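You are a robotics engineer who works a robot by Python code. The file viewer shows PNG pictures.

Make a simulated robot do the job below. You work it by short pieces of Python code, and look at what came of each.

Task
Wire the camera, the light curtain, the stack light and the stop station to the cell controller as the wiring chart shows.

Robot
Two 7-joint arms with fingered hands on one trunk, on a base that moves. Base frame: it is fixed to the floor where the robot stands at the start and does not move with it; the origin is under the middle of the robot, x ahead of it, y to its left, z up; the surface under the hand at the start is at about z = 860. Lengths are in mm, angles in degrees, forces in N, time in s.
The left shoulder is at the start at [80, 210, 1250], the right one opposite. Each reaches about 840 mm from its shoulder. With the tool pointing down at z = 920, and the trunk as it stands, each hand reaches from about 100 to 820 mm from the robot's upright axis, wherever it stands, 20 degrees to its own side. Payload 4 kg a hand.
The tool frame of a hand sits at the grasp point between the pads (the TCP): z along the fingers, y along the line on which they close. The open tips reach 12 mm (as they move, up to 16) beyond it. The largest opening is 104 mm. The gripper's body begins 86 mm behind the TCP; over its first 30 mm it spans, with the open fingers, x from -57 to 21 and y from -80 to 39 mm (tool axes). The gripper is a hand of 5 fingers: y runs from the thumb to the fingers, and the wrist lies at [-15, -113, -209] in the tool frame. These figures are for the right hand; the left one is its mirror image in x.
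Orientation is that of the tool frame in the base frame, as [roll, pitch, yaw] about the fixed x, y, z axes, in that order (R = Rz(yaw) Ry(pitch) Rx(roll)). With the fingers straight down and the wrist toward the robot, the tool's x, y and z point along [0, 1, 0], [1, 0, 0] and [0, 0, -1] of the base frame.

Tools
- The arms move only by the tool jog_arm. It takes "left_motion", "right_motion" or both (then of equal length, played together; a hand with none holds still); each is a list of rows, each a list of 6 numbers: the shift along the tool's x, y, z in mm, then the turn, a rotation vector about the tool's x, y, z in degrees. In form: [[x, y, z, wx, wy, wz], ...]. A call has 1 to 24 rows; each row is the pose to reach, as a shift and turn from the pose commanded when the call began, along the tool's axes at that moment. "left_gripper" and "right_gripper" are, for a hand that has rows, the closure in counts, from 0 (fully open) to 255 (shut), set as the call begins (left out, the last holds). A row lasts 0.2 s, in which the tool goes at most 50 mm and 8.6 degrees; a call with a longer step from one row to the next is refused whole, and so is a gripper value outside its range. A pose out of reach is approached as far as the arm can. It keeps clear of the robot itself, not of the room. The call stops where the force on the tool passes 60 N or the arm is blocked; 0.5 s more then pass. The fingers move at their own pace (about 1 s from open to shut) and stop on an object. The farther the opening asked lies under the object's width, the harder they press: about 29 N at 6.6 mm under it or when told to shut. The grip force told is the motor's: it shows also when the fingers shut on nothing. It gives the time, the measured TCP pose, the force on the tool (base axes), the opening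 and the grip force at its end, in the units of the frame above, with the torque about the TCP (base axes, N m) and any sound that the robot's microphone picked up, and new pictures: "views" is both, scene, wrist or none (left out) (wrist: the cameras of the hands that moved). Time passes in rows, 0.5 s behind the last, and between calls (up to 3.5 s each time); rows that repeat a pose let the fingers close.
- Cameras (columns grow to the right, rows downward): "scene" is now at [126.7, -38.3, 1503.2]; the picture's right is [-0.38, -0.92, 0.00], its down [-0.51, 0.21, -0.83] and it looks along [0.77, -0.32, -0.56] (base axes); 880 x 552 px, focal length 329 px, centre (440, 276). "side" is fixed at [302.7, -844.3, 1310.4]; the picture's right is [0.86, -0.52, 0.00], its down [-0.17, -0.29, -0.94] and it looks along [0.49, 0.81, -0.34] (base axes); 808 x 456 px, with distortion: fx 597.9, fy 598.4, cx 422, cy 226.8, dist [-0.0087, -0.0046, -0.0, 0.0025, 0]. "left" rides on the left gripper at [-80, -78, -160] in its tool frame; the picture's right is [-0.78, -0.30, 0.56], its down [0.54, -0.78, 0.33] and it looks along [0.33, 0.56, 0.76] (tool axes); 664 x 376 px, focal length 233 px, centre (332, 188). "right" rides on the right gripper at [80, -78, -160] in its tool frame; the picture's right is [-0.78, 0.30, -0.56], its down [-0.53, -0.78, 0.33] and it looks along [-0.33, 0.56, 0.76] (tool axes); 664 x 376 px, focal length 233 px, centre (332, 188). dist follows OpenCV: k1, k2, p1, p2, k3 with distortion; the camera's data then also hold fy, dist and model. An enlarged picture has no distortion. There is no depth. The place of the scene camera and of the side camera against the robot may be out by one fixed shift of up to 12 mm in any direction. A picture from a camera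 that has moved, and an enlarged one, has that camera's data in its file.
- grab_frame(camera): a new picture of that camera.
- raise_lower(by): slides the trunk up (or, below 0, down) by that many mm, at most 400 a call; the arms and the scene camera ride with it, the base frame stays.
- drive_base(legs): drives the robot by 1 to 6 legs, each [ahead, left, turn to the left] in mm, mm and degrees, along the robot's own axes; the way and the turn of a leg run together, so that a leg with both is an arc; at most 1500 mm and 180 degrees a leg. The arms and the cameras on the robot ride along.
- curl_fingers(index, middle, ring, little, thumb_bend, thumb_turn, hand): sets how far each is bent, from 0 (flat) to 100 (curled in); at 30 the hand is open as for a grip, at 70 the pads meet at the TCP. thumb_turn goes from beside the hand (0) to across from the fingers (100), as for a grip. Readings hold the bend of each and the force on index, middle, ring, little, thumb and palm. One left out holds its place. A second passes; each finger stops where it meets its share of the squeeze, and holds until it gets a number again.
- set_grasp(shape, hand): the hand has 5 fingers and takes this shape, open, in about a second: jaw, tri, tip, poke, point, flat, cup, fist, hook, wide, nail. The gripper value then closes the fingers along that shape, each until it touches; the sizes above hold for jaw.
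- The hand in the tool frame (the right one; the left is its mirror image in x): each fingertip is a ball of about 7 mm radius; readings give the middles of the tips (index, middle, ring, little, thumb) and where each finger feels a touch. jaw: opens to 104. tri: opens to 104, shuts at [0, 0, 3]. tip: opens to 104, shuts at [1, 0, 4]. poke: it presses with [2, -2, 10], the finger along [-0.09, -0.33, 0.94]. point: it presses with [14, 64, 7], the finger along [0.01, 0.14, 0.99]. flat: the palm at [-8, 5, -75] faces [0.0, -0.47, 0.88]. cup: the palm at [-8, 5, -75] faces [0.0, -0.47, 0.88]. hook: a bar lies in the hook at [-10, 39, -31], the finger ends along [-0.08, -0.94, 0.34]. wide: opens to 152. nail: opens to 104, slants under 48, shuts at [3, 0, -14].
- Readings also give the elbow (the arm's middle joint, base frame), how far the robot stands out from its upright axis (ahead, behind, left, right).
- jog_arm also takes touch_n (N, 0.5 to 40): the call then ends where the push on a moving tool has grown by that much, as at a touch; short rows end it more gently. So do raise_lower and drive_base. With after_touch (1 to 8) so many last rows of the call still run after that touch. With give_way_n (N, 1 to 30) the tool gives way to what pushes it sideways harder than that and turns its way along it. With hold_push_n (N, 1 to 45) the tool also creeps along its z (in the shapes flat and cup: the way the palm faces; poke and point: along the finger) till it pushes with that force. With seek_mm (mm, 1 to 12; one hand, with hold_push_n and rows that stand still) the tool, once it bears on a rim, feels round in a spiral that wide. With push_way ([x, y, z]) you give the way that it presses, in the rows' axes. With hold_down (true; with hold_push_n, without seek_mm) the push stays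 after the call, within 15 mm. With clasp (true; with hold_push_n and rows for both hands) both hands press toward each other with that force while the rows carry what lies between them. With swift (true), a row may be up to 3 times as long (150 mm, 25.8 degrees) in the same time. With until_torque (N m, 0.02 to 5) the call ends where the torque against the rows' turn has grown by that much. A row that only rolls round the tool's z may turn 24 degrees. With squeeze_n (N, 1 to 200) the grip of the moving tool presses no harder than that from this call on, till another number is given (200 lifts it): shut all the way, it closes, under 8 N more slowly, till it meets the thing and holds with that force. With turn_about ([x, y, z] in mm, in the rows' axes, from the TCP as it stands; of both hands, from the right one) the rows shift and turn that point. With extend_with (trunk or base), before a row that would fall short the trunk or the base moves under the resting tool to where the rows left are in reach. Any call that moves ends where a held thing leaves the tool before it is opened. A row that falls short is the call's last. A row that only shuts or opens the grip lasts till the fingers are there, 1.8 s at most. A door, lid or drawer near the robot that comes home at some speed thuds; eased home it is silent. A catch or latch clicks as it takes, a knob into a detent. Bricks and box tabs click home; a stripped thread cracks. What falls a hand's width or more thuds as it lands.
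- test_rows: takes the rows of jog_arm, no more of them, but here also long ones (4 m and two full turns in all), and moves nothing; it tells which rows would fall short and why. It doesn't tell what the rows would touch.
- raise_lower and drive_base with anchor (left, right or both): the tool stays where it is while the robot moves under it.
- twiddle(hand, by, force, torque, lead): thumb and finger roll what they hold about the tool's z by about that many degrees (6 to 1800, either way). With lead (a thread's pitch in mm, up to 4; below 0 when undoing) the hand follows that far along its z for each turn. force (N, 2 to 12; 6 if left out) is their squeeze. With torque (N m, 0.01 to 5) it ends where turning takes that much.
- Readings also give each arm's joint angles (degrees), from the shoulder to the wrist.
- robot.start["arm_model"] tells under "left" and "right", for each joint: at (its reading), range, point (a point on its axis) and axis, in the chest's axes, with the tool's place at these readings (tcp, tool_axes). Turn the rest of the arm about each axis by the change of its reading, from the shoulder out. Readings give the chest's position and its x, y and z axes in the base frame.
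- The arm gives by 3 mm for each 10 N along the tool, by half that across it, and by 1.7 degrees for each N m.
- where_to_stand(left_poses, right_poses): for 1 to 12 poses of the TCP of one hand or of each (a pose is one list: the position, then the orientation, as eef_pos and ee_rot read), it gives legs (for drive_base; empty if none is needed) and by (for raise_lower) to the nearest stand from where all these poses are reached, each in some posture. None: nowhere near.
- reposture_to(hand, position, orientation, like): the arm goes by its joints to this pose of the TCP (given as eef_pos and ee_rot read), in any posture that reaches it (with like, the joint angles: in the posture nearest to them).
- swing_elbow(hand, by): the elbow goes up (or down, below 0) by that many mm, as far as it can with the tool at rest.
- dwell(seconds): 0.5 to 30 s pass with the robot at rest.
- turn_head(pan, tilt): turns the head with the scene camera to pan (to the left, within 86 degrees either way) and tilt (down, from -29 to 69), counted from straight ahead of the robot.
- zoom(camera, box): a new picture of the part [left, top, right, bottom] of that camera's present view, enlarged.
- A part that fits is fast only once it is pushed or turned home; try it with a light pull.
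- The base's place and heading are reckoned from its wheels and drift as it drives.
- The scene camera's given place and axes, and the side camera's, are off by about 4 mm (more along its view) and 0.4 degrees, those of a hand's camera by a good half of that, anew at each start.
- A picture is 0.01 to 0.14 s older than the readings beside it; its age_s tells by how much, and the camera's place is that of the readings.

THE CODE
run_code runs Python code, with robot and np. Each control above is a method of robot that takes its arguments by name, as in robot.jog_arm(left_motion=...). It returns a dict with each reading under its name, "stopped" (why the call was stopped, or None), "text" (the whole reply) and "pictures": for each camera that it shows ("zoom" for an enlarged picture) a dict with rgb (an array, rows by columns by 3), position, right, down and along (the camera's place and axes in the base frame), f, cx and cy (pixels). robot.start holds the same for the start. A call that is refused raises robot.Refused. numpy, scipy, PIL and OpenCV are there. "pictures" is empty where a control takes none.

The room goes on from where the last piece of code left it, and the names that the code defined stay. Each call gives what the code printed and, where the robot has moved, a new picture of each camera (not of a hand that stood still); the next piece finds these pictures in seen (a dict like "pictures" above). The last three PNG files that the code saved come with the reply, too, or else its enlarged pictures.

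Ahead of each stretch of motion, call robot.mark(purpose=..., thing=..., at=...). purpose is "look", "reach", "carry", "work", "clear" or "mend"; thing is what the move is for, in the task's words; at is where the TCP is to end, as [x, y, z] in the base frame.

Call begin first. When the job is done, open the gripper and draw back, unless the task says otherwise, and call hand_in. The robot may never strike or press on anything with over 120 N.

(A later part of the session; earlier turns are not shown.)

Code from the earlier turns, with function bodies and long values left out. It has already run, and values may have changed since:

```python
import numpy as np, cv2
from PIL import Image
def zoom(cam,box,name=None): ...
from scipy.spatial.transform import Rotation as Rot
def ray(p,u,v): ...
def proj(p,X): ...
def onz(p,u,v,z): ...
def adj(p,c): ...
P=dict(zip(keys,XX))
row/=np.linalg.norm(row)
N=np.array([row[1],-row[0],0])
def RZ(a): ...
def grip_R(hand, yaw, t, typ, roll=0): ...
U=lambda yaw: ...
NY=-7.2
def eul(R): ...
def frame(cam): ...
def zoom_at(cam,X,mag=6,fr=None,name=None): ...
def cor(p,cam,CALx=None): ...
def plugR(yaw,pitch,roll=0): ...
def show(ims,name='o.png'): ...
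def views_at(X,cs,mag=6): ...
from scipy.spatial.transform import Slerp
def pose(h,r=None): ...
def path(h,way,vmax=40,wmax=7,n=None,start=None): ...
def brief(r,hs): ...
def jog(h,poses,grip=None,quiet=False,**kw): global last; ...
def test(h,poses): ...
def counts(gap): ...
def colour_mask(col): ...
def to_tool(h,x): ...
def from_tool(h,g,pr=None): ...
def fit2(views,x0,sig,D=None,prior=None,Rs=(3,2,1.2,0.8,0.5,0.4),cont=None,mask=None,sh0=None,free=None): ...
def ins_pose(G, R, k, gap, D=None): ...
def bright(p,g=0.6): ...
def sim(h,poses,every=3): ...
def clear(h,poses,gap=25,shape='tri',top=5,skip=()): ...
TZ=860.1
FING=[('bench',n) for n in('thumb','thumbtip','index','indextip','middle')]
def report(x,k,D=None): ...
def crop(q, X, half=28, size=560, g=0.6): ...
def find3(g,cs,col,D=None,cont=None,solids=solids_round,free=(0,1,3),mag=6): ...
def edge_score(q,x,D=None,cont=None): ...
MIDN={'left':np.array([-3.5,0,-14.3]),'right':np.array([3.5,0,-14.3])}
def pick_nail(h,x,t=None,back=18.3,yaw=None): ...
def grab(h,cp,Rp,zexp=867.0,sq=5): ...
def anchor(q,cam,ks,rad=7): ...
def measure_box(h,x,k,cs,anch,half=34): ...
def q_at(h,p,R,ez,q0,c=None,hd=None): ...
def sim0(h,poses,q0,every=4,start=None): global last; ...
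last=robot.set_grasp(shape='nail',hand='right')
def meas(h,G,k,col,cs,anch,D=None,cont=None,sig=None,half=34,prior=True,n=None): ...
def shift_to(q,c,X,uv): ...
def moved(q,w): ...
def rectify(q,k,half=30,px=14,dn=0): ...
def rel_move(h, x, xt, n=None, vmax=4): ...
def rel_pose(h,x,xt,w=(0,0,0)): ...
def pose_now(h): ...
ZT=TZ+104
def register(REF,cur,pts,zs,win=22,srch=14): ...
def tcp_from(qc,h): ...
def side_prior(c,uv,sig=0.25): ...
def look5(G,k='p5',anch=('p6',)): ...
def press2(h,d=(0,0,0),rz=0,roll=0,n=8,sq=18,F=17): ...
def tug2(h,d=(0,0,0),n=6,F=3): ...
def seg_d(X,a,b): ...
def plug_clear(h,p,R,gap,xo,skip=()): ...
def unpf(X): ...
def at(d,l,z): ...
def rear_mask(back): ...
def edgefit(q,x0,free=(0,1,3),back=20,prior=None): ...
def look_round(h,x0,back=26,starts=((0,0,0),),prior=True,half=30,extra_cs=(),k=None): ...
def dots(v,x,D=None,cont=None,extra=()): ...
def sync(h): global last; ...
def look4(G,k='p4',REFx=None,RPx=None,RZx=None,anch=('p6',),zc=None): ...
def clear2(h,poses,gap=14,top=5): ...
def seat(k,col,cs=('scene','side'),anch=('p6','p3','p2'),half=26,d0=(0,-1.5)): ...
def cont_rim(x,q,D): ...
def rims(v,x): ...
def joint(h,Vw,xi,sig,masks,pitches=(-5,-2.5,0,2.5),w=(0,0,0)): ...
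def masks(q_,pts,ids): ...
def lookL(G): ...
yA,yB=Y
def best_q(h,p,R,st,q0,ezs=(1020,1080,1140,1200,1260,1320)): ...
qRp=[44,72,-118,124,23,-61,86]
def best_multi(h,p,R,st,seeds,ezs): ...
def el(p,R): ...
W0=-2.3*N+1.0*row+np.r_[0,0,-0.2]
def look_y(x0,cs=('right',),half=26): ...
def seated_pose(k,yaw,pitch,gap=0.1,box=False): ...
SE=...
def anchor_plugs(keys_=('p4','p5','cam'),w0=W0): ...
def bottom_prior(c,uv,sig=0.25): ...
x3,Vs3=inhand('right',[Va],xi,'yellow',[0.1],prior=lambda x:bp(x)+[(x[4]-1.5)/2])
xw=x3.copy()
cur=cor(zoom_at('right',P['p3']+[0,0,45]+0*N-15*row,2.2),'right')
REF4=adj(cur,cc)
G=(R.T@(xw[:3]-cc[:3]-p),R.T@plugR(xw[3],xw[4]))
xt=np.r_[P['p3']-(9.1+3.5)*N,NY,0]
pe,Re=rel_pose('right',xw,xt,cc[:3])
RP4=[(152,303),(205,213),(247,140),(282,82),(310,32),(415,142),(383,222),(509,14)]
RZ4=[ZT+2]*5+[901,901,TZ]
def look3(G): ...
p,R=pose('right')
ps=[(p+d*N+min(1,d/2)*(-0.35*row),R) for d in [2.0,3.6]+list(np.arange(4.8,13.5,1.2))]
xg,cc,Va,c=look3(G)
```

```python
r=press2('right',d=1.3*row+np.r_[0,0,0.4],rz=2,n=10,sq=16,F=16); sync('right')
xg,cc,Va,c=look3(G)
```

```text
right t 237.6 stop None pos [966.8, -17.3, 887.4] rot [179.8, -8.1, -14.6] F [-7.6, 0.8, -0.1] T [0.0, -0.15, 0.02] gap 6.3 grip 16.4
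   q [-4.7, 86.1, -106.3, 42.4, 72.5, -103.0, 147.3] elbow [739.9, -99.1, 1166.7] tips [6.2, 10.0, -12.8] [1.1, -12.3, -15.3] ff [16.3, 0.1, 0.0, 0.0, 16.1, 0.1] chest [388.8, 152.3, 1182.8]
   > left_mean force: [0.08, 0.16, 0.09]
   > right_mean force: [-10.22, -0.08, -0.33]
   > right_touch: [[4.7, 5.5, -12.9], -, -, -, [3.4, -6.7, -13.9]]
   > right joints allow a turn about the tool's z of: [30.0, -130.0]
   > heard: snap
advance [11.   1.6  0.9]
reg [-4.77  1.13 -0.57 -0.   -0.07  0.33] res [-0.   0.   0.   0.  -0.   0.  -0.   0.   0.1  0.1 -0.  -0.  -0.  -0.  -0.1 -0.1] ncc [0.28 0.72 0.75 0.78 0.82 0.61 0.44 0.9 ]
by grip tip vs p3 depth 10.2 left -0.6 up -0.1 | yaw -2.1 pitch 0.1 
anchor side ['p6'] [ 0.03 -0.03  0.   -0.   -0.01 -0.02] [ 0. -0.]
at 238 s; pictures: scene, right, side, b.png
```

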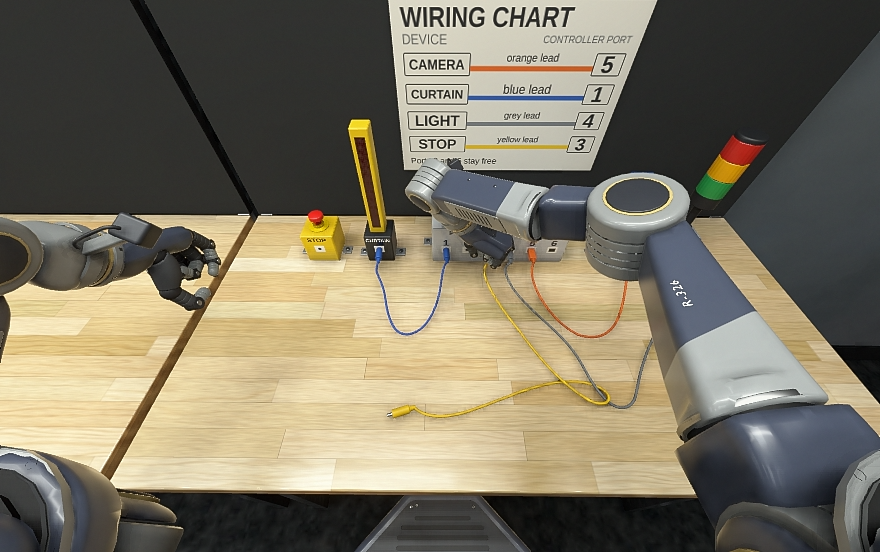

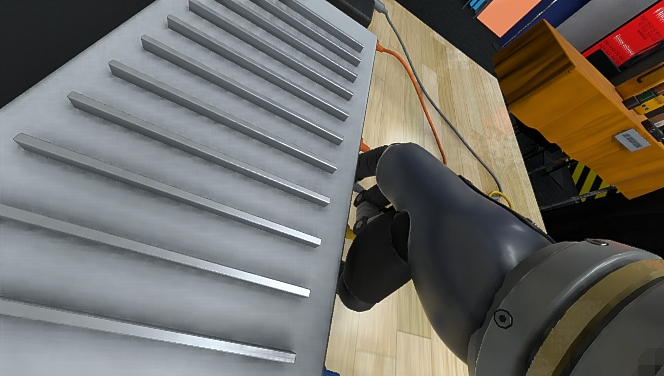

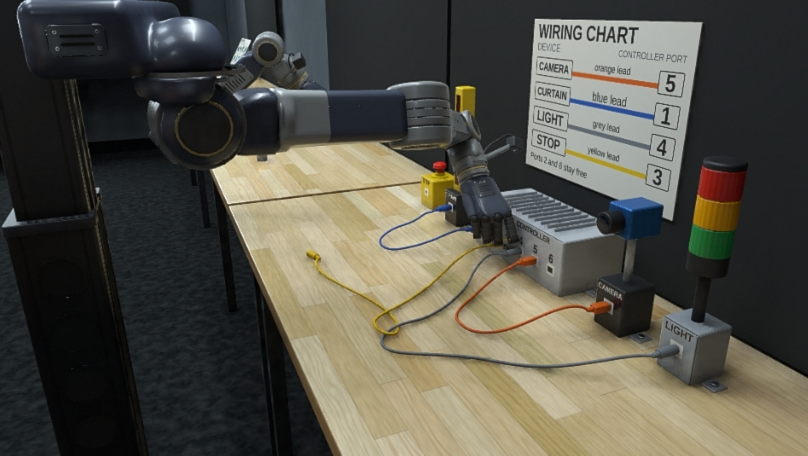

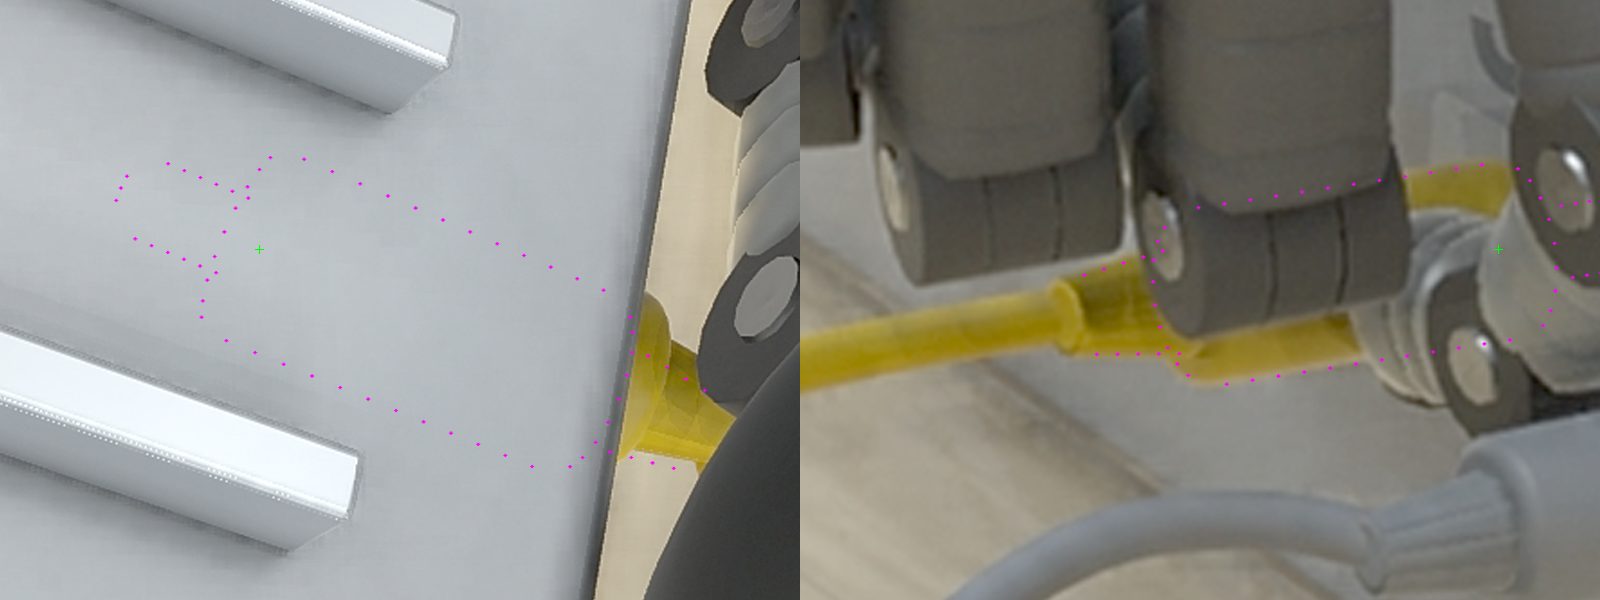

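```python
qs=anchor(views_at(P['p3']-20*N,['side'])[0],'side',['p6']); qs=moved(qs,np.r_[0.06,0.29,0.06])
def seat2(Vs,k,col,sig,d0=(0,-1,-2)):
    best=None
    for d in d0:
        xi=np.r_[P[k]+d*N,NY,0]
        pr=lambda x:[((x[:3]+4*plugR(*x[3:])[:,0]-P[k])@row)/0.3,((x[:3]+4*plugR(*x[3:])[:,0]-P[k])[2])/0.3]
        mk=lambda q_,pts,ids:((pts-P[k])@N<-0.5)*colour_mask(col)(q_,pts,ids)
        x,V2,sh,sd=fit2(Vs,xi,sig,mask=mk,prior=pr,Rs=(1.2,0.8,0.5,0.35)); s=sum(edge_score(v,x,None,None) for v in V2)
        print('gap %.2f'%(-(x[:3]-P[k])@N),'yaw %.1f pitch %.1f'%(x[3]-NY,x[4]),round(s,1),np.round(sd[:3],2),np.round(sh,2).tolist())
        if best is None or s>best[0]: best=(s,x,V2)
    s,x,V2=best; show([dots(crop(v,P[k]-22*N,half=24,size=600,g=0.6),x) for v in V2]); return x
x=seat2([qs,Va],'p3','yellow',[0.1,0.5])
```

```text
anchor side ['p6'] [ 0.03 -0.03  0.   -0.   -0.01 -0.02] [ 0. -0.]
gap -0.21 yaw -0.2 pitch -0.1 4.3 [0.32 0.25 0.18] [[0.0, 0.01], [0.03, -0.04]]
gap -0.16 yaw -0.3 pitch -0.1 4.3 [0.31 0.25 0.18] [[0.0, 0.01], [0.02, -0.03]]
gap 0.53 yaw 0.2 pitch -0.4 4.6 [0.31 0.25 0.17] [[-0.04, 0.0], [-0.85, -0.53]]
at 238 s; pictures: o.png
```

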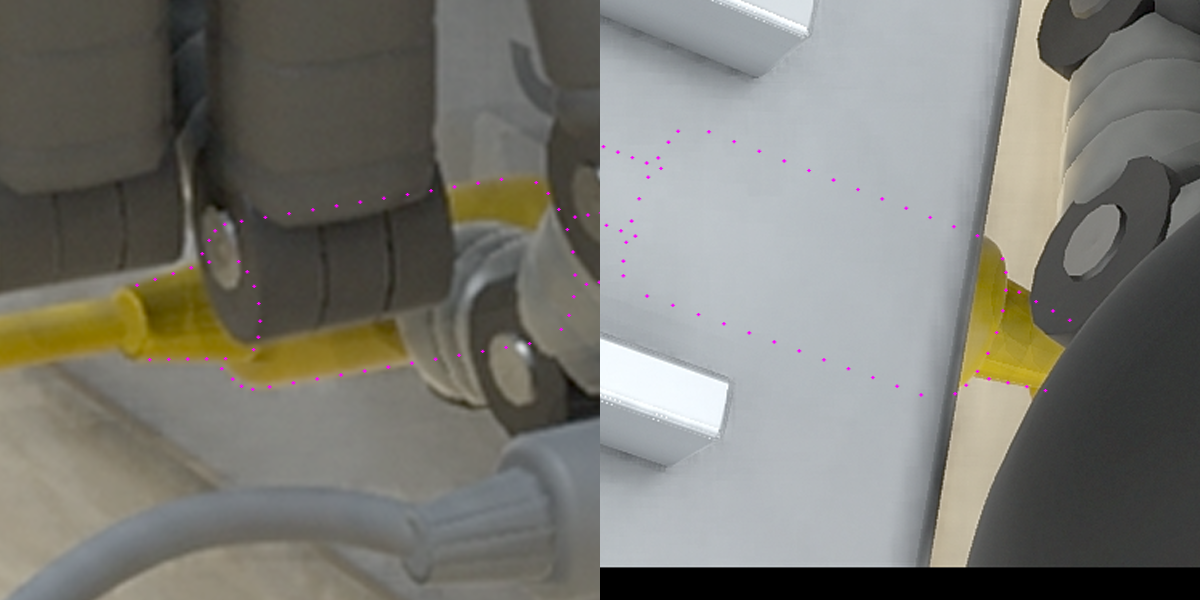

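```python
robot.mark(purpose='work',thing='yellow plug in port 3 (light pull)',at=[float(v) for v in pose('right')[0]-2*N])
r=tug2('right',-1.0*row); sync('right')
xs,V=find3(yA,['scene'],'yellow'); yA=xs[0]
fr=frame('scene'); z=zoom('scene',[480,330,680,455]); Image.fromarray(z['rgb']).save('a.png')
```

```text
right t 238.9 stop None pos [965.6, -16.3, 886.9] rot [179.7, -8.2, -14.2] F [4.3, 3.1, 1.4] T [-0.03, 0.04, 0.11] gap 6.8 grip 15.9
   q [-3.5, 86.4, -106.0, 45.1, 72.2, -103.3, 148.5] elbow [738.6, -103.7, 1167.7] tips [3.2, 9.6, -14.1] [4.0, -13.2, -15.3] ff [14.2, 0.0, 0.0, 0.0, 17.7, 0.0] chest [392.6, 153.7, 1182.6]
   > left_mean force: [0.43, 0.25, 0.36]
   > right_mean force: [3.47, 3.15, 0.02]
   > right_touch: [[3.4, 4.5, -13.0], -, -, -, [5.2, -8.2, -14.7]]
   > right joints allow a turn about the tool's z of: [40.0, -130.0]
moved [-0.8  0.9  0.3]
scene [670.9 202.  866.8  99.8   0. ] 5.3
at 239 s; pictures: scene, side, o.png, a.png
```

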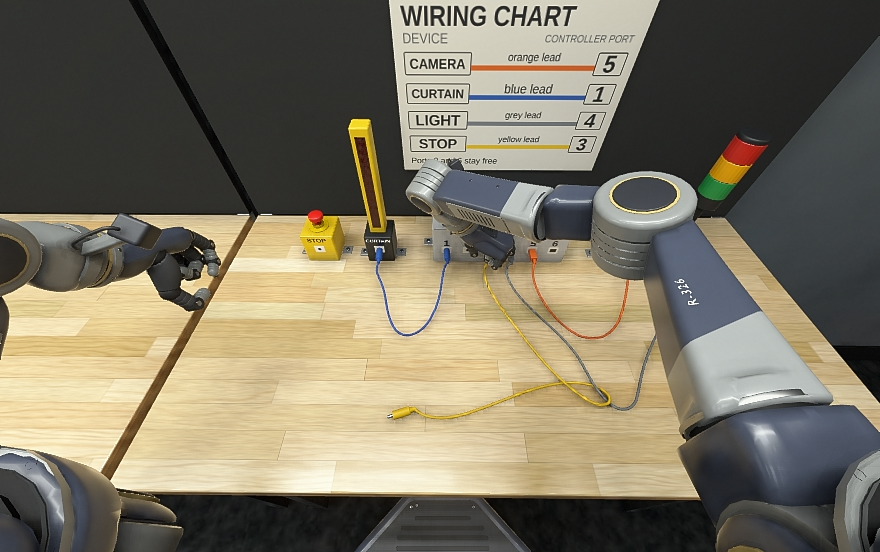

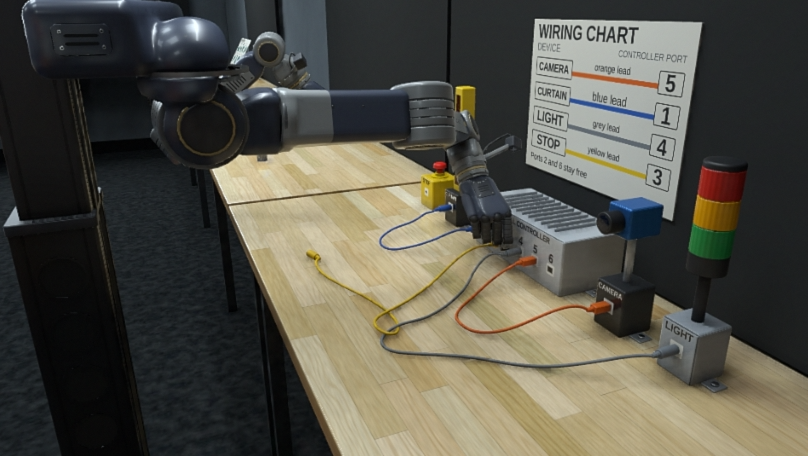

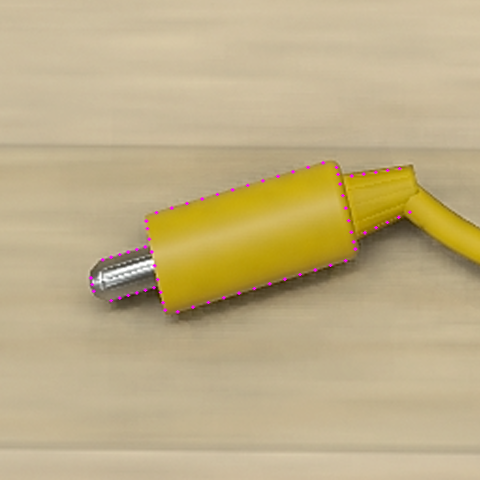

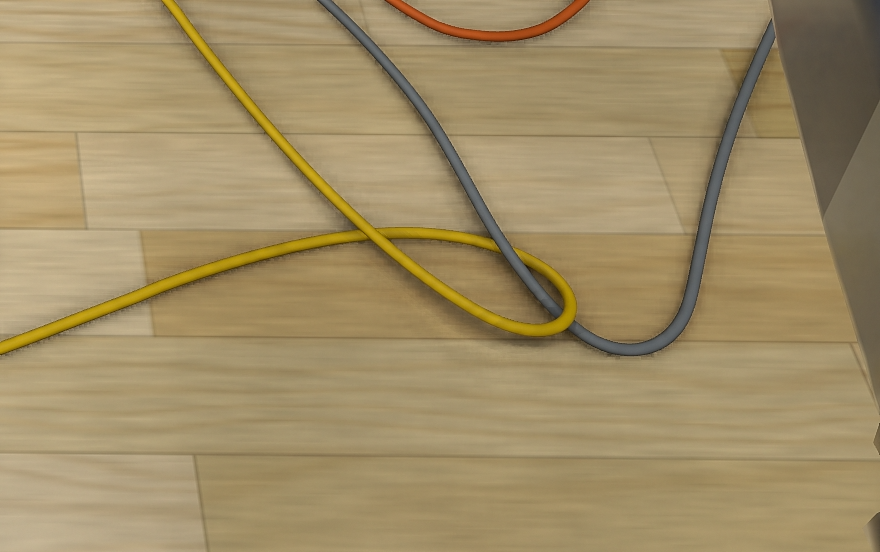

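```python
qS=[20,75,-90,60,70,-90,110]
for st in [(389,152,10,1183),(389,152,15,1183),(389,152,20,1183),(389,152,25,1183),(389,230,5,1183),(389,230,15,1183),(389,280,0,1183),(389,280,10,1183)]:
    o={'yA':best_multi('right',*pick_nail('right',yA,t=13)[:2],st,[qRp,[-10,80,-115,124,39,-90,130]],(1060,1120,1180))}
    for roll in (30,42):
        Rl=grip_R('right',NY-2,13,'I',roll)
        o[roll]=[best_q('right',P['stop']-g*N-Rl@MIDN['right']-W0,Rl,st,qS,(1080,1140,1200)) for g in(14,70)]
    print(st,o['yA']); 
    for roll in(30,42): print('     ',roll,o[roll])
for roll in (30,36,42,48):
    Rl=grip_R('right',NY-2,13,'I',roll); print(roll,end=' '); clear('right',[(P['stop']-g*N-Rl@MIDN['right'],Rl) for g in(15,30,60)],22,'nail',top=8,skip=[('stop',n_) for n_ in('thumb','index','thumbtip','indextip')])
```

```text
(389, 152, 10, 1183) (15, 1180, [8, 87, -132, 132, 23, -84, 148])
      30 [None, (6, 1080, [-28, 73, -36, 26, 21, -96, 158])]
      42 [(5, 1080, [-21, 73, -36, 25, 28, -84, 153]), (3, 1080, [-13, 71, -63, 44, 49, -87, 169])]
(389, 152, 15, 1183) (13, 1060, [30, 63, -127, 134, 8, -95, 124])
      30 [(-7, 1140, [-21, 82, -79, 13, 65, -86, 156]), (7, 1080, [-16, 72, -54, 36, 38, -98, 165])]
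      42 [(11, 1080, [-9, 72, -55, 36, 44, -86, 161]), (-2, 1080, [-4, 71, -68, 52, 53, -88, 174])]
(389, 152, 20, 1183) (10, 1120, [22, 75, -133, 137, 14, -96, 144])
      30 [(8, 1080, [-13, 73, -41, 28, 26, -96, 156]), (1, 1080, [-6, 71, -62, 45, 45, -100, 171])]
      42 [(6, 1080, [1, 71, -63, 45, 50, -87, 166]), (-6, 1080, [5, 71, -72, 59, 55, -89, 178])]
(389, 152, 25, 1183) (8, 1060, [38, 63, -136, 139, 3, -101, 132])
      30 [(10, 1080, [-1, 72, -56, 38, 40, -98, 162]), (-3, 1080, [3, 71, -68, 53, 50, -101, 175])]
      42 [(2, 1080, [11, 71, -68, 53, 54, -87, 170]), (-9, 1080, [13, 71, -75, 66, 57, -90, 181])]
(389, 230, 5, 1183) (9, 1060, [53, 63, -135, 138, 1, -79, 104])
      30 [(2, 1080, [-27, 73, -20, 22, 7, -92, 145]), (9, 1080, [-15, 72, -61, 44, 44, -98, 163])]
      42 [(17, 1080, [-10, 72, -58, 39, 48, -85, 155]), (3, 1080, [-4, 71, -70, 56, 55, -87, 169])]
(389, 230, 15, 1183) (0, 1060, [69, 62, -147, 143, -10, -80, 107])
      30 [(13, 1080, [-2, 72, -61, 43, 43, -97, 159]), (1, 1080, [3, 71, -71, 58, 52, -100, 171])]
      42 [(8, 1080, [9, 71, -70, 55, 55, -87, 164]), (-4, 1080, [12, 71, -76, 69, 58, -89, 176])]
(389, 280, 0, 1183) (8, 1060, [72, 63, -136, 139, 4, -65, 84])
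      30 [(7, 1200, [-19, 91, -124, 27, 108, -76, 152]), (12, 1080, [-13, 71, -64, 48, 47, -98, 160])]
      42 [(20, 1080, [-9, 72, -60, 42, 50, -85, 152]), (7, 1080, [-2, 71, -72, 59, 57, -87, 165])]
(389, 280, 10, 1183) (-2, 1120, [77, 75, -149, 143, -10, -64, 105])
      30 [(16, 1080, [0, 71, -63, 46, 45, -97, 156]), (4, 1080, [5, 71, -73, 62, 53, -100, 168])]
      42 [(12, 1080, [10, 71, -71, 57, 57, -86, 160]), (0, 1080, [14, 71, -78, 72, 59, -88, 172])]
30 clear: [(22.7, 0, 'bench', 'index'), (23.9, 2, 'bench', 'indextip'), (24.2, 0, 'btn', 'thumb'), (27.1, 0, 'bench', 'middle'), (28.4, 2, 'bench', 'ring'), (31.0, 0, 'btn', 'thumbtip'), (36.6, 0, 'btn', 'palm'), (38.6, 0, 'curt', 'index')]
36 clear: [(19.2, 2, 'bench', 'index'), (22.3, 0, 'bench', 'indextip'), (23.2, 0, 'btn', 'thumb'), (24.0, 2, 'bench', 'middle'), (25.2, 0, 'bench', 'ring'), (30.2, 0, 'btn', 'thumbtip'), (34.7, 0, 'curt', 'palm'), (35.6, 0, 'curt', 'index')]
42 clear: [(15.7, 0, 'bench', 'index'), (20.8, 0, 'bench', 'middle'), (20.9, 2, 'bench', 'indextip'), (22.1, 0, 'bench', 'ring'), (22.5, 0, 'btn', 'thumb'), (29.6, 0, 'btn', 'thumbtip'), (29.8, 1, 'column', 'camera'), (31.0, 0, 'curt', 'palm')]
48 clear: [(10.8, 1, 'column', 'camera'), (12.5, 2, 'bench', 'index'), (17.8, 0, 'bench', 'middle'), (19.1, 0, 'bench', 'ring'), (19.6, 2, 'bench', 'indextip'), (22.1, 0, 'btn', 'thumb'), (26.2, 0, 'bench', 'little'), (28.4, 0, 'curt', 'palm')]
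at 239 s; pictures: none, as the robot has not moved
```

```python
z=zoom('side',[140,140,380,456]); q=cor(z,'side'); im=np.ascontiguousarray(bright(q,0.45)['rgb'])
for y in range(-600,1300,100):
    for dx in (0,60):
        u=proj(q,np.r_[538+0.128*y+dx,y,0.]); cv2.circle(im,(int(u[0]),int(u[1])),2,(0,255,0),-1)
    cv2.putText(im,str(y),(int(u[0])+4,int(u[1])),0,0.35,(255,255,0),1)
Image.fromarray(im).resize((im.shape[1]*2,im.shape[0]*2),Image.LANCZOS).save('a.png')
for st in [(400,310,-6.8,1183),(400,310,0,1183),(385,325,0,1183),(385,325,8,1183),(420,290,3,1183)]:
    print(st,round(np.hypot(st[0]-665,st[1]-540)))
    for roll in (25,36):
        Rl=grip_R('right',NY-2,11,'I',roll)
        print('     ',roll,[best_q('right',P['stop']-g*N-Rl@MIDN['right']-W0,Rl,st,qS,(1060,1100,1140)) for g in(14,70)])
```

```text
(400, 310, -6.8, 1183) 351
      25 [(-7, 1140, [-29, 82, -79, 13, 62, -88, 141]), (17, 1100, [-20, 75, -69, 41, 51, -98, 155])]
      36 [(12, 1060, [-26, 69, -26, 32, 18, -92, 138]), (17, 1060, [-14, 68, -58, 52, 44, -96, 155])]
(400, 310, 0, 1183) 351
      25 [(12, 1060, [-22, 69, -27, 32, 11, -100, 139]), (11, 1100, [-8, 75, -75, 52, 56, -100, 161])]
      36 [(21, 1060, [-9, 68, -50, 44, 38, -94, 147]), (12, 1060, [-2, 67, -65, 61, 49, -97, 160])]
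(385, 325, 0, 1183) 353
      25 [(8, 1140, [-13, 82, -85, 28, 67, -90, 147]), (14, 1100, [-7, 75, -74, 50, 55, -99, 158])]
      36 [(21, 1100, [-5, 75, -69, 41, 57, -88, 149]), (15, 1060, [-1, 67, -63, 59, 48, -96, 157])]
(385, 325, 8, 1183) 353
      25 [(17, 1100, [1, 75, -71, 44, 52, -98, 152]), (8, 1060, [4, 67, -65, 61, 44, -107, 159])]
      36 [(20, 1060, [7, 68, -59, 54, 46, -95, 151]), (10, 1060, [13, 67, -70, 69, 52, -97, 162])]
(420, 290, 3, 1183) 350
      25 [(17, 1100, [-10, 75, -69, 41, 51, -98, 155]), (8, 1060, [-8, 67, -62, 58, 43, -107, 163])]
      36 [(17, 1060, [-4, 68, -58, 52, 44, -96, 155]), (5, 1060, [1, 67, -68, 67, 51, -98, 167])]
at 239 s; pictures: a.png
```

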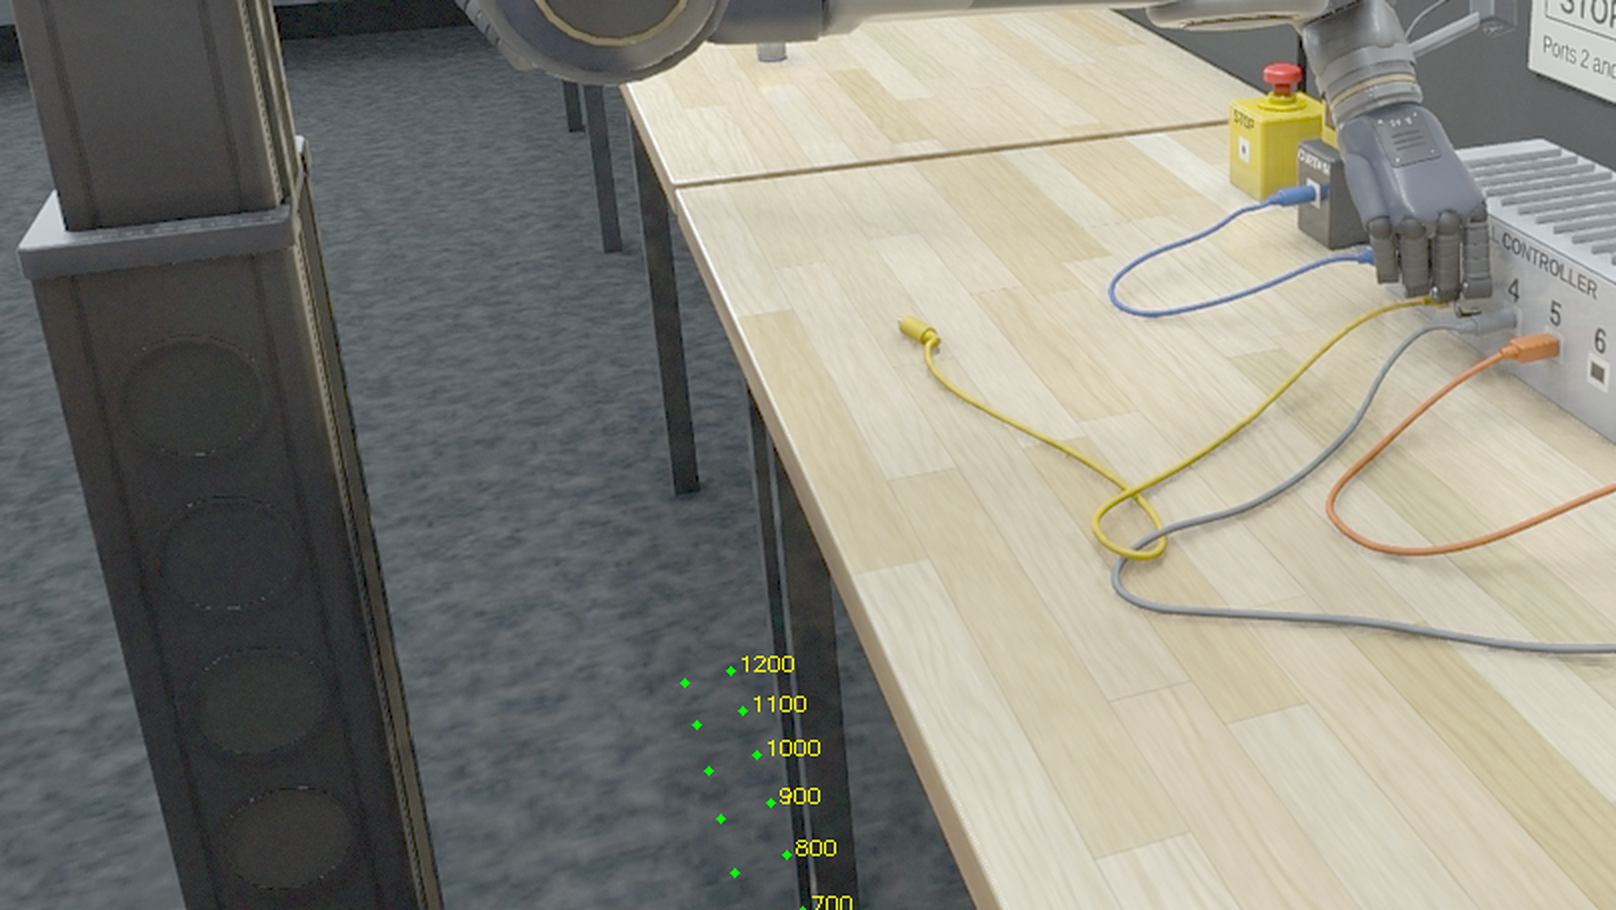

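```python
for u,v in((810/2,600/2),(768/2,600/2)):
    o,d=ray(q,u,v)
    for dx in(50,80):
        t=(538+dx+0.128*o[1]-o[0])/(d[0]-0.128*d[1]); print(np.round(o+t*d),end=' ')
print()
p,R=pose('right')
rel=[(p+0.8*N+0.8*row,R)]*2+[(p+[0,0,5]+0.8*row,R),(p+[0,0,14]-5*N+0.8*row,R),(p+[0,0,25]-16*N+0.8*row,R)]
pp,Rp,cp=pick_nail('right',yA,t=10,back=18.5); sl=Slerp([0,1],Rot.from_matrix([R,Rp]))
way=[(np.r_[872,15,922],sl(0.2).as_matrix()),(np.r_[760,110,922],sl(0.68).as_matrix()),(pp+[8,-8,38],sl(0.98).as_matrix()),(pp+[0,0,20],Rp)]
ps=path('right',way,vmax=42,wmax=7.8,start=rel[-1]); print(len(ps)); clear('right',rel+ps,20,'nail',skip=FING,top=3)
sim('right',rel+ps+[(pp,Rp)],4); test('right',(rel+ps)[2:]+[(pp,Rp)])
robot.mark(purpose='clear',thing='yellow plug in port 3',at=[float(v) for v in rel[-1][0]])
jog('right',rel,grip=counts(18),quiet=True)
ps=path('right',way,vmax=42,wmax=7.8)
robot.mark(purpose='reach',thing='second yellow plug',at=[float(v) for v in pp])
jog('right',ps,grip=counts(25)); sync('right')
i1,_=seat('p3','yellow',anch=('p2','p6')); i2,_=seat('p4','grey',anch=('p2','p6'))
show(i1+i2,'a.png')
xa,V=find3(yA,['right'],'yellow')
```

```text
[637. 380. 571.] [692. 578. 451.] [671. 651. 419.] [732. 893. 274.] 
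17
clear: [(-2.9, 1, 'ctrl', 'thumb'), (3.2, 1, 'ctrl', 'thumbtip'), (4.1, 1, 'ctrl', 'index')]
0 [  -4.   86. -106.   43.   72. -103.  147.] err 0.0 elbow [ 742.  -98. 1168.] wrist [ 952.  104. 1092.]
4 [  -1.   89. -105.   51.   74. -106.  151.] err 0.0 elbow [ 740. -113. 1183.] wrist [ 935.  107. 1117.]
8 [   8.   93. -105.   85.   71. -105.  154.] err 0.0 elbow [ 728. -158. 1204.] wrist [ 813.  120. 1127.]
12 [   9.   96. -107.  108.   62.  -98.  148.] err 0.0 elbow [ 725. -162. 1219.] wrist [ 698.  123. 1127.]
16 [   6.   97. -109.  122.   52.  -88.  137.] err 0.0 elbow [ 729. -147. 1228.] wrist [ 620.  114. 1125.]
20 [  -2.   92. -119.  125.   36.  -77.  131.] err 0.0 elbow [ 740. -106. 1205.] wrist [ 573.  112. 1083.]
22 [  -3.   88. -124.  123.   30.  -76.  133.] err 0.0 elbow [ 742.  -98. 1184.] wrist [ 571.  113. 1056.]
every row is in reach
right fingertips at the last pose, as now bent (base frame): [[681.0, 187.0, 867.0], [673.0, 164.0, 908.0], [675.0, 146.0, 913.0], [676.0, 135.0, 916.0], [660.0, 183.0, 868.0]]
right t 244.3 stop None pos [674.6, 181.7, 873.4] rot [-179.7, -10.2, 100.0] F [0.4, -0.3, 0.3] T [0.02, 0.01, -0.04] gap 23.9 grip 0.0
   q [-2.8, 90.9, -119.8, 124.9, 34.3, -77.3, 130.6] elbow [739.3, -105.1, 1196.7] tips [2.8, 19.9, -12.8] [2.5, -20.0, -14.5] ff [0.0, 0.0, 0.0, 0.1, 0.1, 0.1] chest [390.5, 152.4, 1182.3]
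   > right joints allow a turn about the tool's z of: [70.0, -280.0]
anchor scene ['p2', 'p6'] [ 0.1  -0.14 -0.13  0.    0.   -0.02] [ 0.  -0.  -0.1  0. ]
anchor side ['p2', 'p6'] [ 0.05  0.26  0.03 -0.02 -0.01 -0.02] [ 0.   0.  -0.1 -0.1]
p3 yellow gap 0.20 yaw 1.0 pitch 2.0 score 10.3 sd [0.15 0.12 0.13]
anchor scene ['p2', 'p6'] [ 0.1  -0.14 -0.13  0.    0.   -0.02] [ 0.  -0.  -0.1  0. ]
anchor side ['p2', 'p6'] [ 0.05  0.25  0.03 -0.02 -0.01 -0.02] [ 0.   0.  -0.1 -0.1]
p4 grey gap 0.11 yaw -1.7 pitch 3.3 score 5.5 sd [0.15 0.14 0.14]
right [670.9 203.1 866.8 100.2   0. ] 4.9
at 244 s; pictures: scene, right, side, o.png
```

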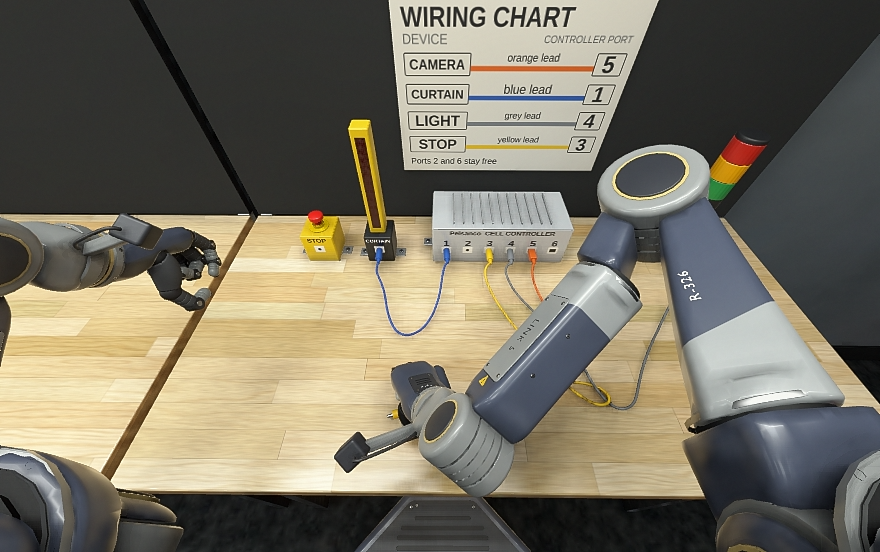

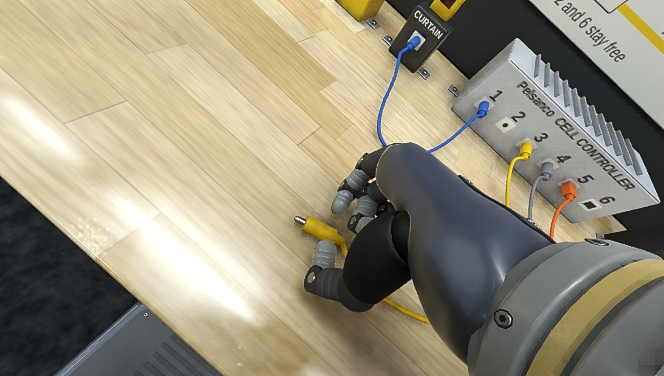

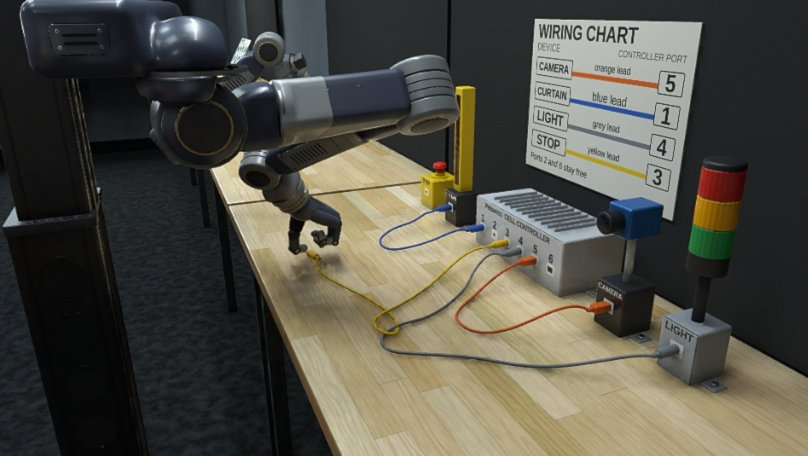

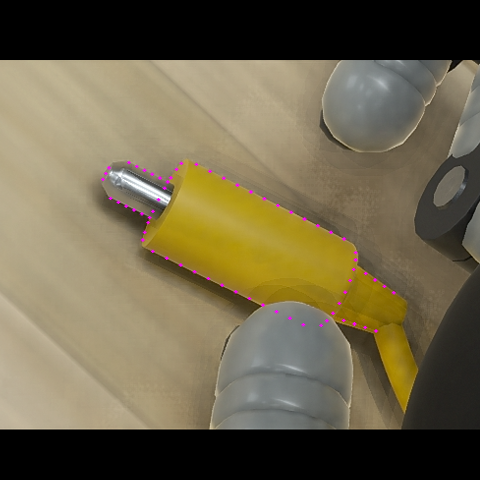

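```python
yA1=xa[0]; pp,Rp,cp=pick_nail('right',yA1,t=10,back=18.8,yaw=yA1[3]-1.5)
grab('right',cp,Rp,sq=5); sync('right')
x,V=look_y(yA1)
fr=cor(frame('scene'),'scene'); print('bench joint',np.round(onz(fr,104,478,TZ)),np.round(onz(fr,254,217,TZ)))
```

```text
right t 247.4 stop stopped in row 13 (right hand): the force on the tool changed by as much as was asked; the commanded pose now lies on the row's line, as far along as the tool got pos [673.8, 182.7, 853.2] rot [179.9, -10.0, 98.3] F [0.2, 0.1, 1.3] T [0.02, 0.0, 0.01] gap 24.3 grip 0.0
   q [-4.4, 87.5, -122.9, 122.4, 30.9, -78.5, 133.5] elbow [742.7, -93.1, 1181.2] tips [1.8, 19.5, -13.1] [1.7, -20.0, -14.9] ff [0.7, 0.0, 0.0, 0.0, 0.0, 0.0] chest [390.5, 152.3, 1182.7]
   > right_touch: [[-0.6, 18.4, -7.5], -, -, -, -]
   > right joints allow a turn about the tool's z of: [70.0, -340.0]
   > stopped in row 13 (right hand): the force on the tool changed by as much as was asked; the commanded pose now lies on the row's line, as far along as the tool got
tips [[693.1 185.  866.4]
 [654.1 178.9 868.1]]
right t 249.5 stop None pos [675.9, 181.7, 853.4] rot [179.8, -10.0, 98.2] F [-0.6, -0.8, 4.9] T [0.0, 0.01, -0.01] gap 8.8 grip 4.9
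   q [-4.4, 87.3, -123.1, 122.4, 30.6, -78.6, 133.6] elbow [741.8, -96.0, 1180.1] tips [4.3, 10.1, -14.2] [3.1, -12.6, -16.9] ff [8.9, 0.1, 0.0, 0.0, 6.3, 0.0] chest [390.2, 152.3, 1182.8]
   > left_mean force: [-0.13, -0.06, -0.2]
   > right_mean force: [0.26, -0.16, 2.65]
   > right_touch: [[2.2, 7.7, -11.4], -, -, -, [2.8, -7.2, -14.1]]
   > right joints allow a turn about the tool's z of: [70.0, -360.0]
fit [670.8 201.1 868.1  98.4   3.4] score 3.38 shift [[-0.0, 0.0]] sd [0.36 0.2  0.73 1.1  2.24]
tips in plug frame [[-17.3, -10.6, -0.2], [-18.7, 12.1, 2.3]]
bench joint [635. 619. 860.] [1208.  543.  860.]
at 250 s; pictures: scene, right, side, o.png
```

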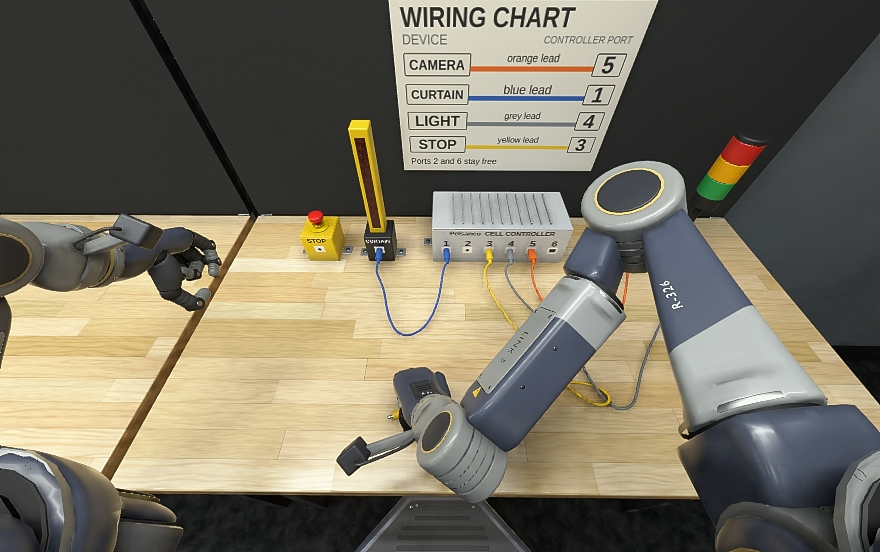

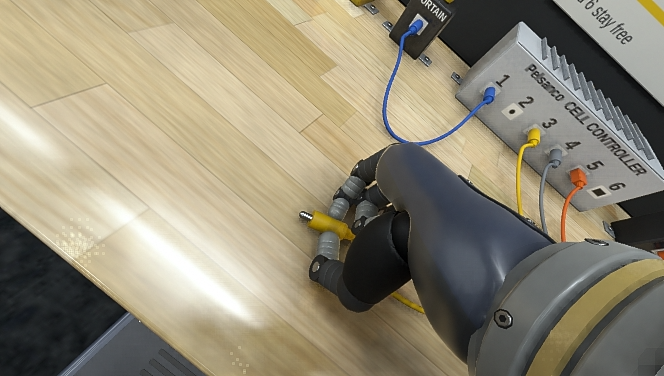

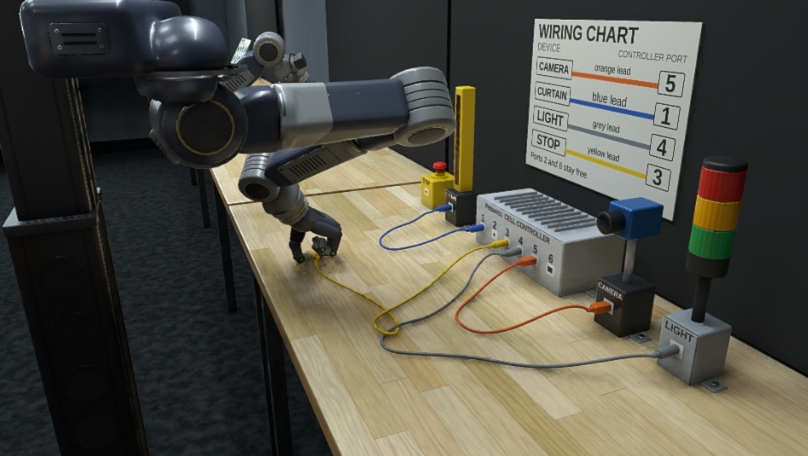

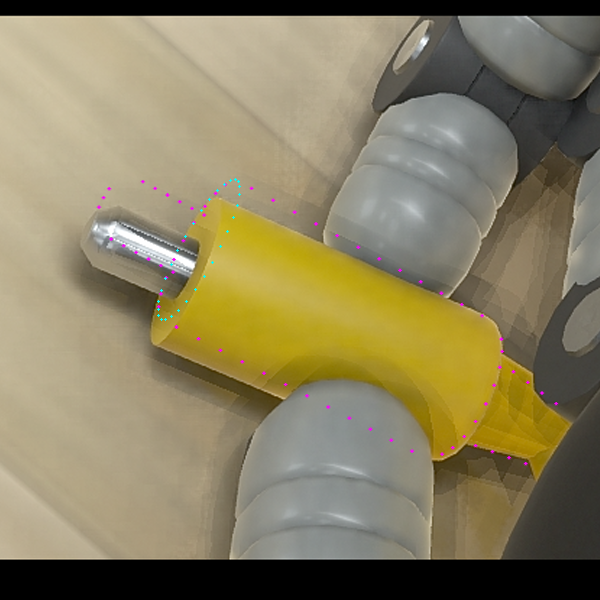

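```python
xi=x.copy(); xi[:3]+=1.7*U(x[3]+90)+0.5*U(x[3]); xi[3]+=4; xi[4]=1
x,V=look_y(xi); xg=x.copy(); xg[4]=min(x[4],1.5); G=to_tool('right',xg); print(np.round(G[0],1))
p,R=pose('right')
def Rplug(yaw,roll): return Rot.from_rotvec(np.radians(roll)*U(yaw)).as_matrix()@RZ(yaw-xg[3])@R
R1=Rplug(62,14); p1=np.r_[772,140,922.]; sl=Slerp([0,1],Rot.from_matrix([R,R1]))
ps=[(p+[0,0,3],R),(p+[0,0,10],R)]; ps+=path('right',[(p+[12,-2,42],sl(0.15).as_matrix()),(p1,R1)],vmax=28,wmax=6,start=ps[-1]); print(len(ps)); sim('right',ps,4)
def sim_at(st,q0,start,poses,every=3):
    global last
    keep=last; last=dict(keep); last['chest position']=[st[0],st[1],keep['chest position'][2]]; last['robot x, y, heading']=list(st)
    try: sim0('right',poses,q0,every,start)
    finally: last=keep
st=(392,328,-1.5); b0=np.r_[389.2,151.9,0]; Rd=RZ(st[2]+6.8); p2=np.r_[st[:2],0]+Rd@(p1-b0); R2=Rd@R1; print(np.round(p2))
Re=Rplug(NY,34); pe=ins_pose(G,Re,'stop',34)-W0; pin=ins_pose(G,Re,'stop',-9.1)-W0; sl2=Slerp([0,1],Rot.from_matrix([R2,Re]))
ps2=path('right',[(pe-75*N+[0,0,18]-2*row,sl2(0.62).as_matrix()),(pe,Re)],vmax=26,wmax=6.5,start=(p2,R2))
for ez in(1190,1120,1080):
    q1,e,_=q_at('right',p1,R1,ez,last['right_joint angles']); print(ez); sim_at(st,q1,(p2,R2),ps2+[(pin,Re)],4)
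```

```text
fit [668.2 201.1 868.4 102.5   1. ] score 5.12 shift [[-0.0, 0.0]] sd [0.24 0.1  0.5  0.66 1.39]
tips in plug frame [[-18.5, -11.9, -1.3], [-18.3, 10.9, 1.1]]
[ 21.8  -3.2 -12.8]
12
0 [  -4.   88. -123.  122.   31.  -78.  133.] err 0.0 elbow [ 740.  -97. 1183.] wrist [ 569.  116. 1058.]
4 [  -1.   93. -112.  123.   46.  -81.  131.] err 0.0 elbow [ 737. -113. 1208.] wrist [ 588.  127. 1106.]
8 [   5.   95. -103.  113.   62.  -85.  132.] err 0.0 elbow [ 730. -144. 1212.] wrist [ 655.  138. 1140.]
11 [   8.   94. -101.  107.   68.  -86.  132.] err 0.0 elbow [ 725. -159. 1210.] wrist [ 695.  133. 1148.]
[774. 352. 922.]
1190
0 [  8.  90. -98. 106.  65. -90. 131.] err 0.0 elbow [ 755.   46. 1189.] wrist [ 702.  339. 1147.]
4 [  6.  87. -95.  91.  68. -90. 141.] err 0.0 elbow [ 757.   57. 1169.] wrist [ 771.  357. 1143.]
8 [  3.  83. -91.  72.  71. -90. 151.] err 0.0 elbow [ 759.   75. 1149.] wrist [ 850.  361. 1134.]
12 [ -2.  81. -87.  53.  74. -88. 159.] err 0.0 elbow [ 759.   97. 1135.] wrist [ 921.  350. 1121.]
14 [ -7.  82. -86.  36.  75. -85. 150.] err 0.0 elbow [ 760.  127. 1139.] wrist [ 968.  344. 1120.]
1120
0 [   9.   78.  -89.  106.   55. -101.  124.] err 0.0 elbow [ 747.   43. 1119.] wrist [ 702.  339. 1147.]
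4 [   6.   75.  -84.   91.   56. -101.  135.] err 0.0 elbow [ 747.   59. 1104.] wrist [ 771.  357. 1143.]
8 [  2.  73. -77.  72.  57. -99. 147.] err 0.0 elbow [ 748.   81. 1093.] wrist [ 850.  361. 1134.]
12 [ -3.  73. -72.  53.  59. -95. 156.] err 0.0 elbow [ 749.  106. 1091.] wrist [ 921.  350. 1121.]
14 [ -9.  77. -70.  36.  60. -90. 148.] err 0.0 elbow [ 754.  133. 1108.] wrist [ 968.  344. 1120.]
1080
0 [   8.   70.  -83.  106.   48. -107.  119.] err 0.0 elbow [ 737.   48. 1079.] wrist [ 702.  339. 1147.]
4 [   5.   68.  -76.   91.   48. -106.  131.] err 0.0 elbow [ 736.   67. 1068.] wrist [ 771.  357. 1143.]
8 [  -0.   68.  -69.   72.   49. -103.  143.] err 0.0 elbow [ 738.   91. 1064.] wrist [ 850.  361. 1134.]
12 [ -5.  69. -62.  53.  50. -98. 154.] err 0.0 elbow [ 741.  115. 1069.] wrist [ 921.  350. 1121.]
14 [-10.  74. -61.  36.  51. -93. 146.] err 0.0 elbow [ 748.  140. 1092.] wrist [ 968.  344. 1120.]
at 250 s; pictures: o.png
```

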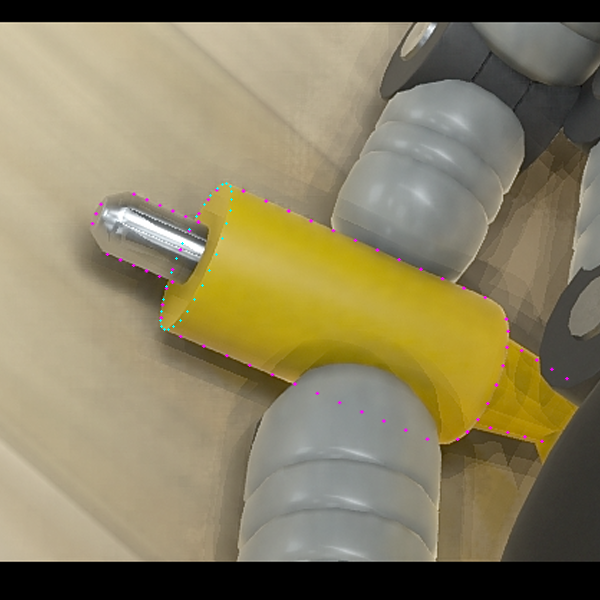

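```python
robot.mark(purpose='carry',thing='yellow plug to the stop station',at=[float(v) for v in pin])
jog('right',ps,grip=255,squeeze_n=10)
d=RZ(6.8-2.65)@np.r_[392-389.2,328-151.9,0]; print(np.round(d,1))
last=robot.drive_base(legs=[[float(d[0]),float(d[1]),5.3]],touch_n=4); brief(last,['right']); print(last['robot x, y, heading'])
```

```text
right t 252.4 stop None pos [773.6, 142.0, 920.4] rot [-165.8, -8.6, 55.6] F [-1.3, 1.1, -0.3] T [-0.02, 0.01, -0.02] gap 6.6 grip 10.6
   q [7.5, 93.6, -101.1, 107.4, 66.9, -86.4, 131.9] elbow [726.3, -158.4, 1208.2] tips [4.0, 9.2, -12.7] [3.3, -13.1, -14.9] ff [9.3, 0.1, 0.0, 0.0, 9.3, 0.0] chest [391.0, 152.5, 1185.4]
   > right_touch: [[3.6, 5.1, -14.3], -, -, -, [3.7, -8.0, -15.4]]
   > right joints allow a turn about the tool's z of: [70.0, -80.0]
[-10.  175.8   0. ]
right t 256.7 stop None pos [774.8, 348.2, 919.5] rot [-165.9, -8.6, 60.9] F [-0.6, 0.6, -1.2] T [0.03, 0.0, 0.02] gap 6.2 grip 10.0
   q [7.5, 93.6, -101.2, 107.4, 66.8, -86.4, 132.0] elbow [755.8, 49.0, 1207.3] tips [4.0, 9.2, -12.7] [4.0, -14.8, -14.9] ff [9.4, 0.0, 0.0, 0.0, 9.1, 0.1] chest [394.3, 327.1, 1185.0]
   > right_touch: [[4.2, 4.4, -13.0], -, -, -, [4.1, -8.1, -14.1]]
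[391.7, 326.7, -1.7]
at 257 s; pictures: scene, right, left, side
```

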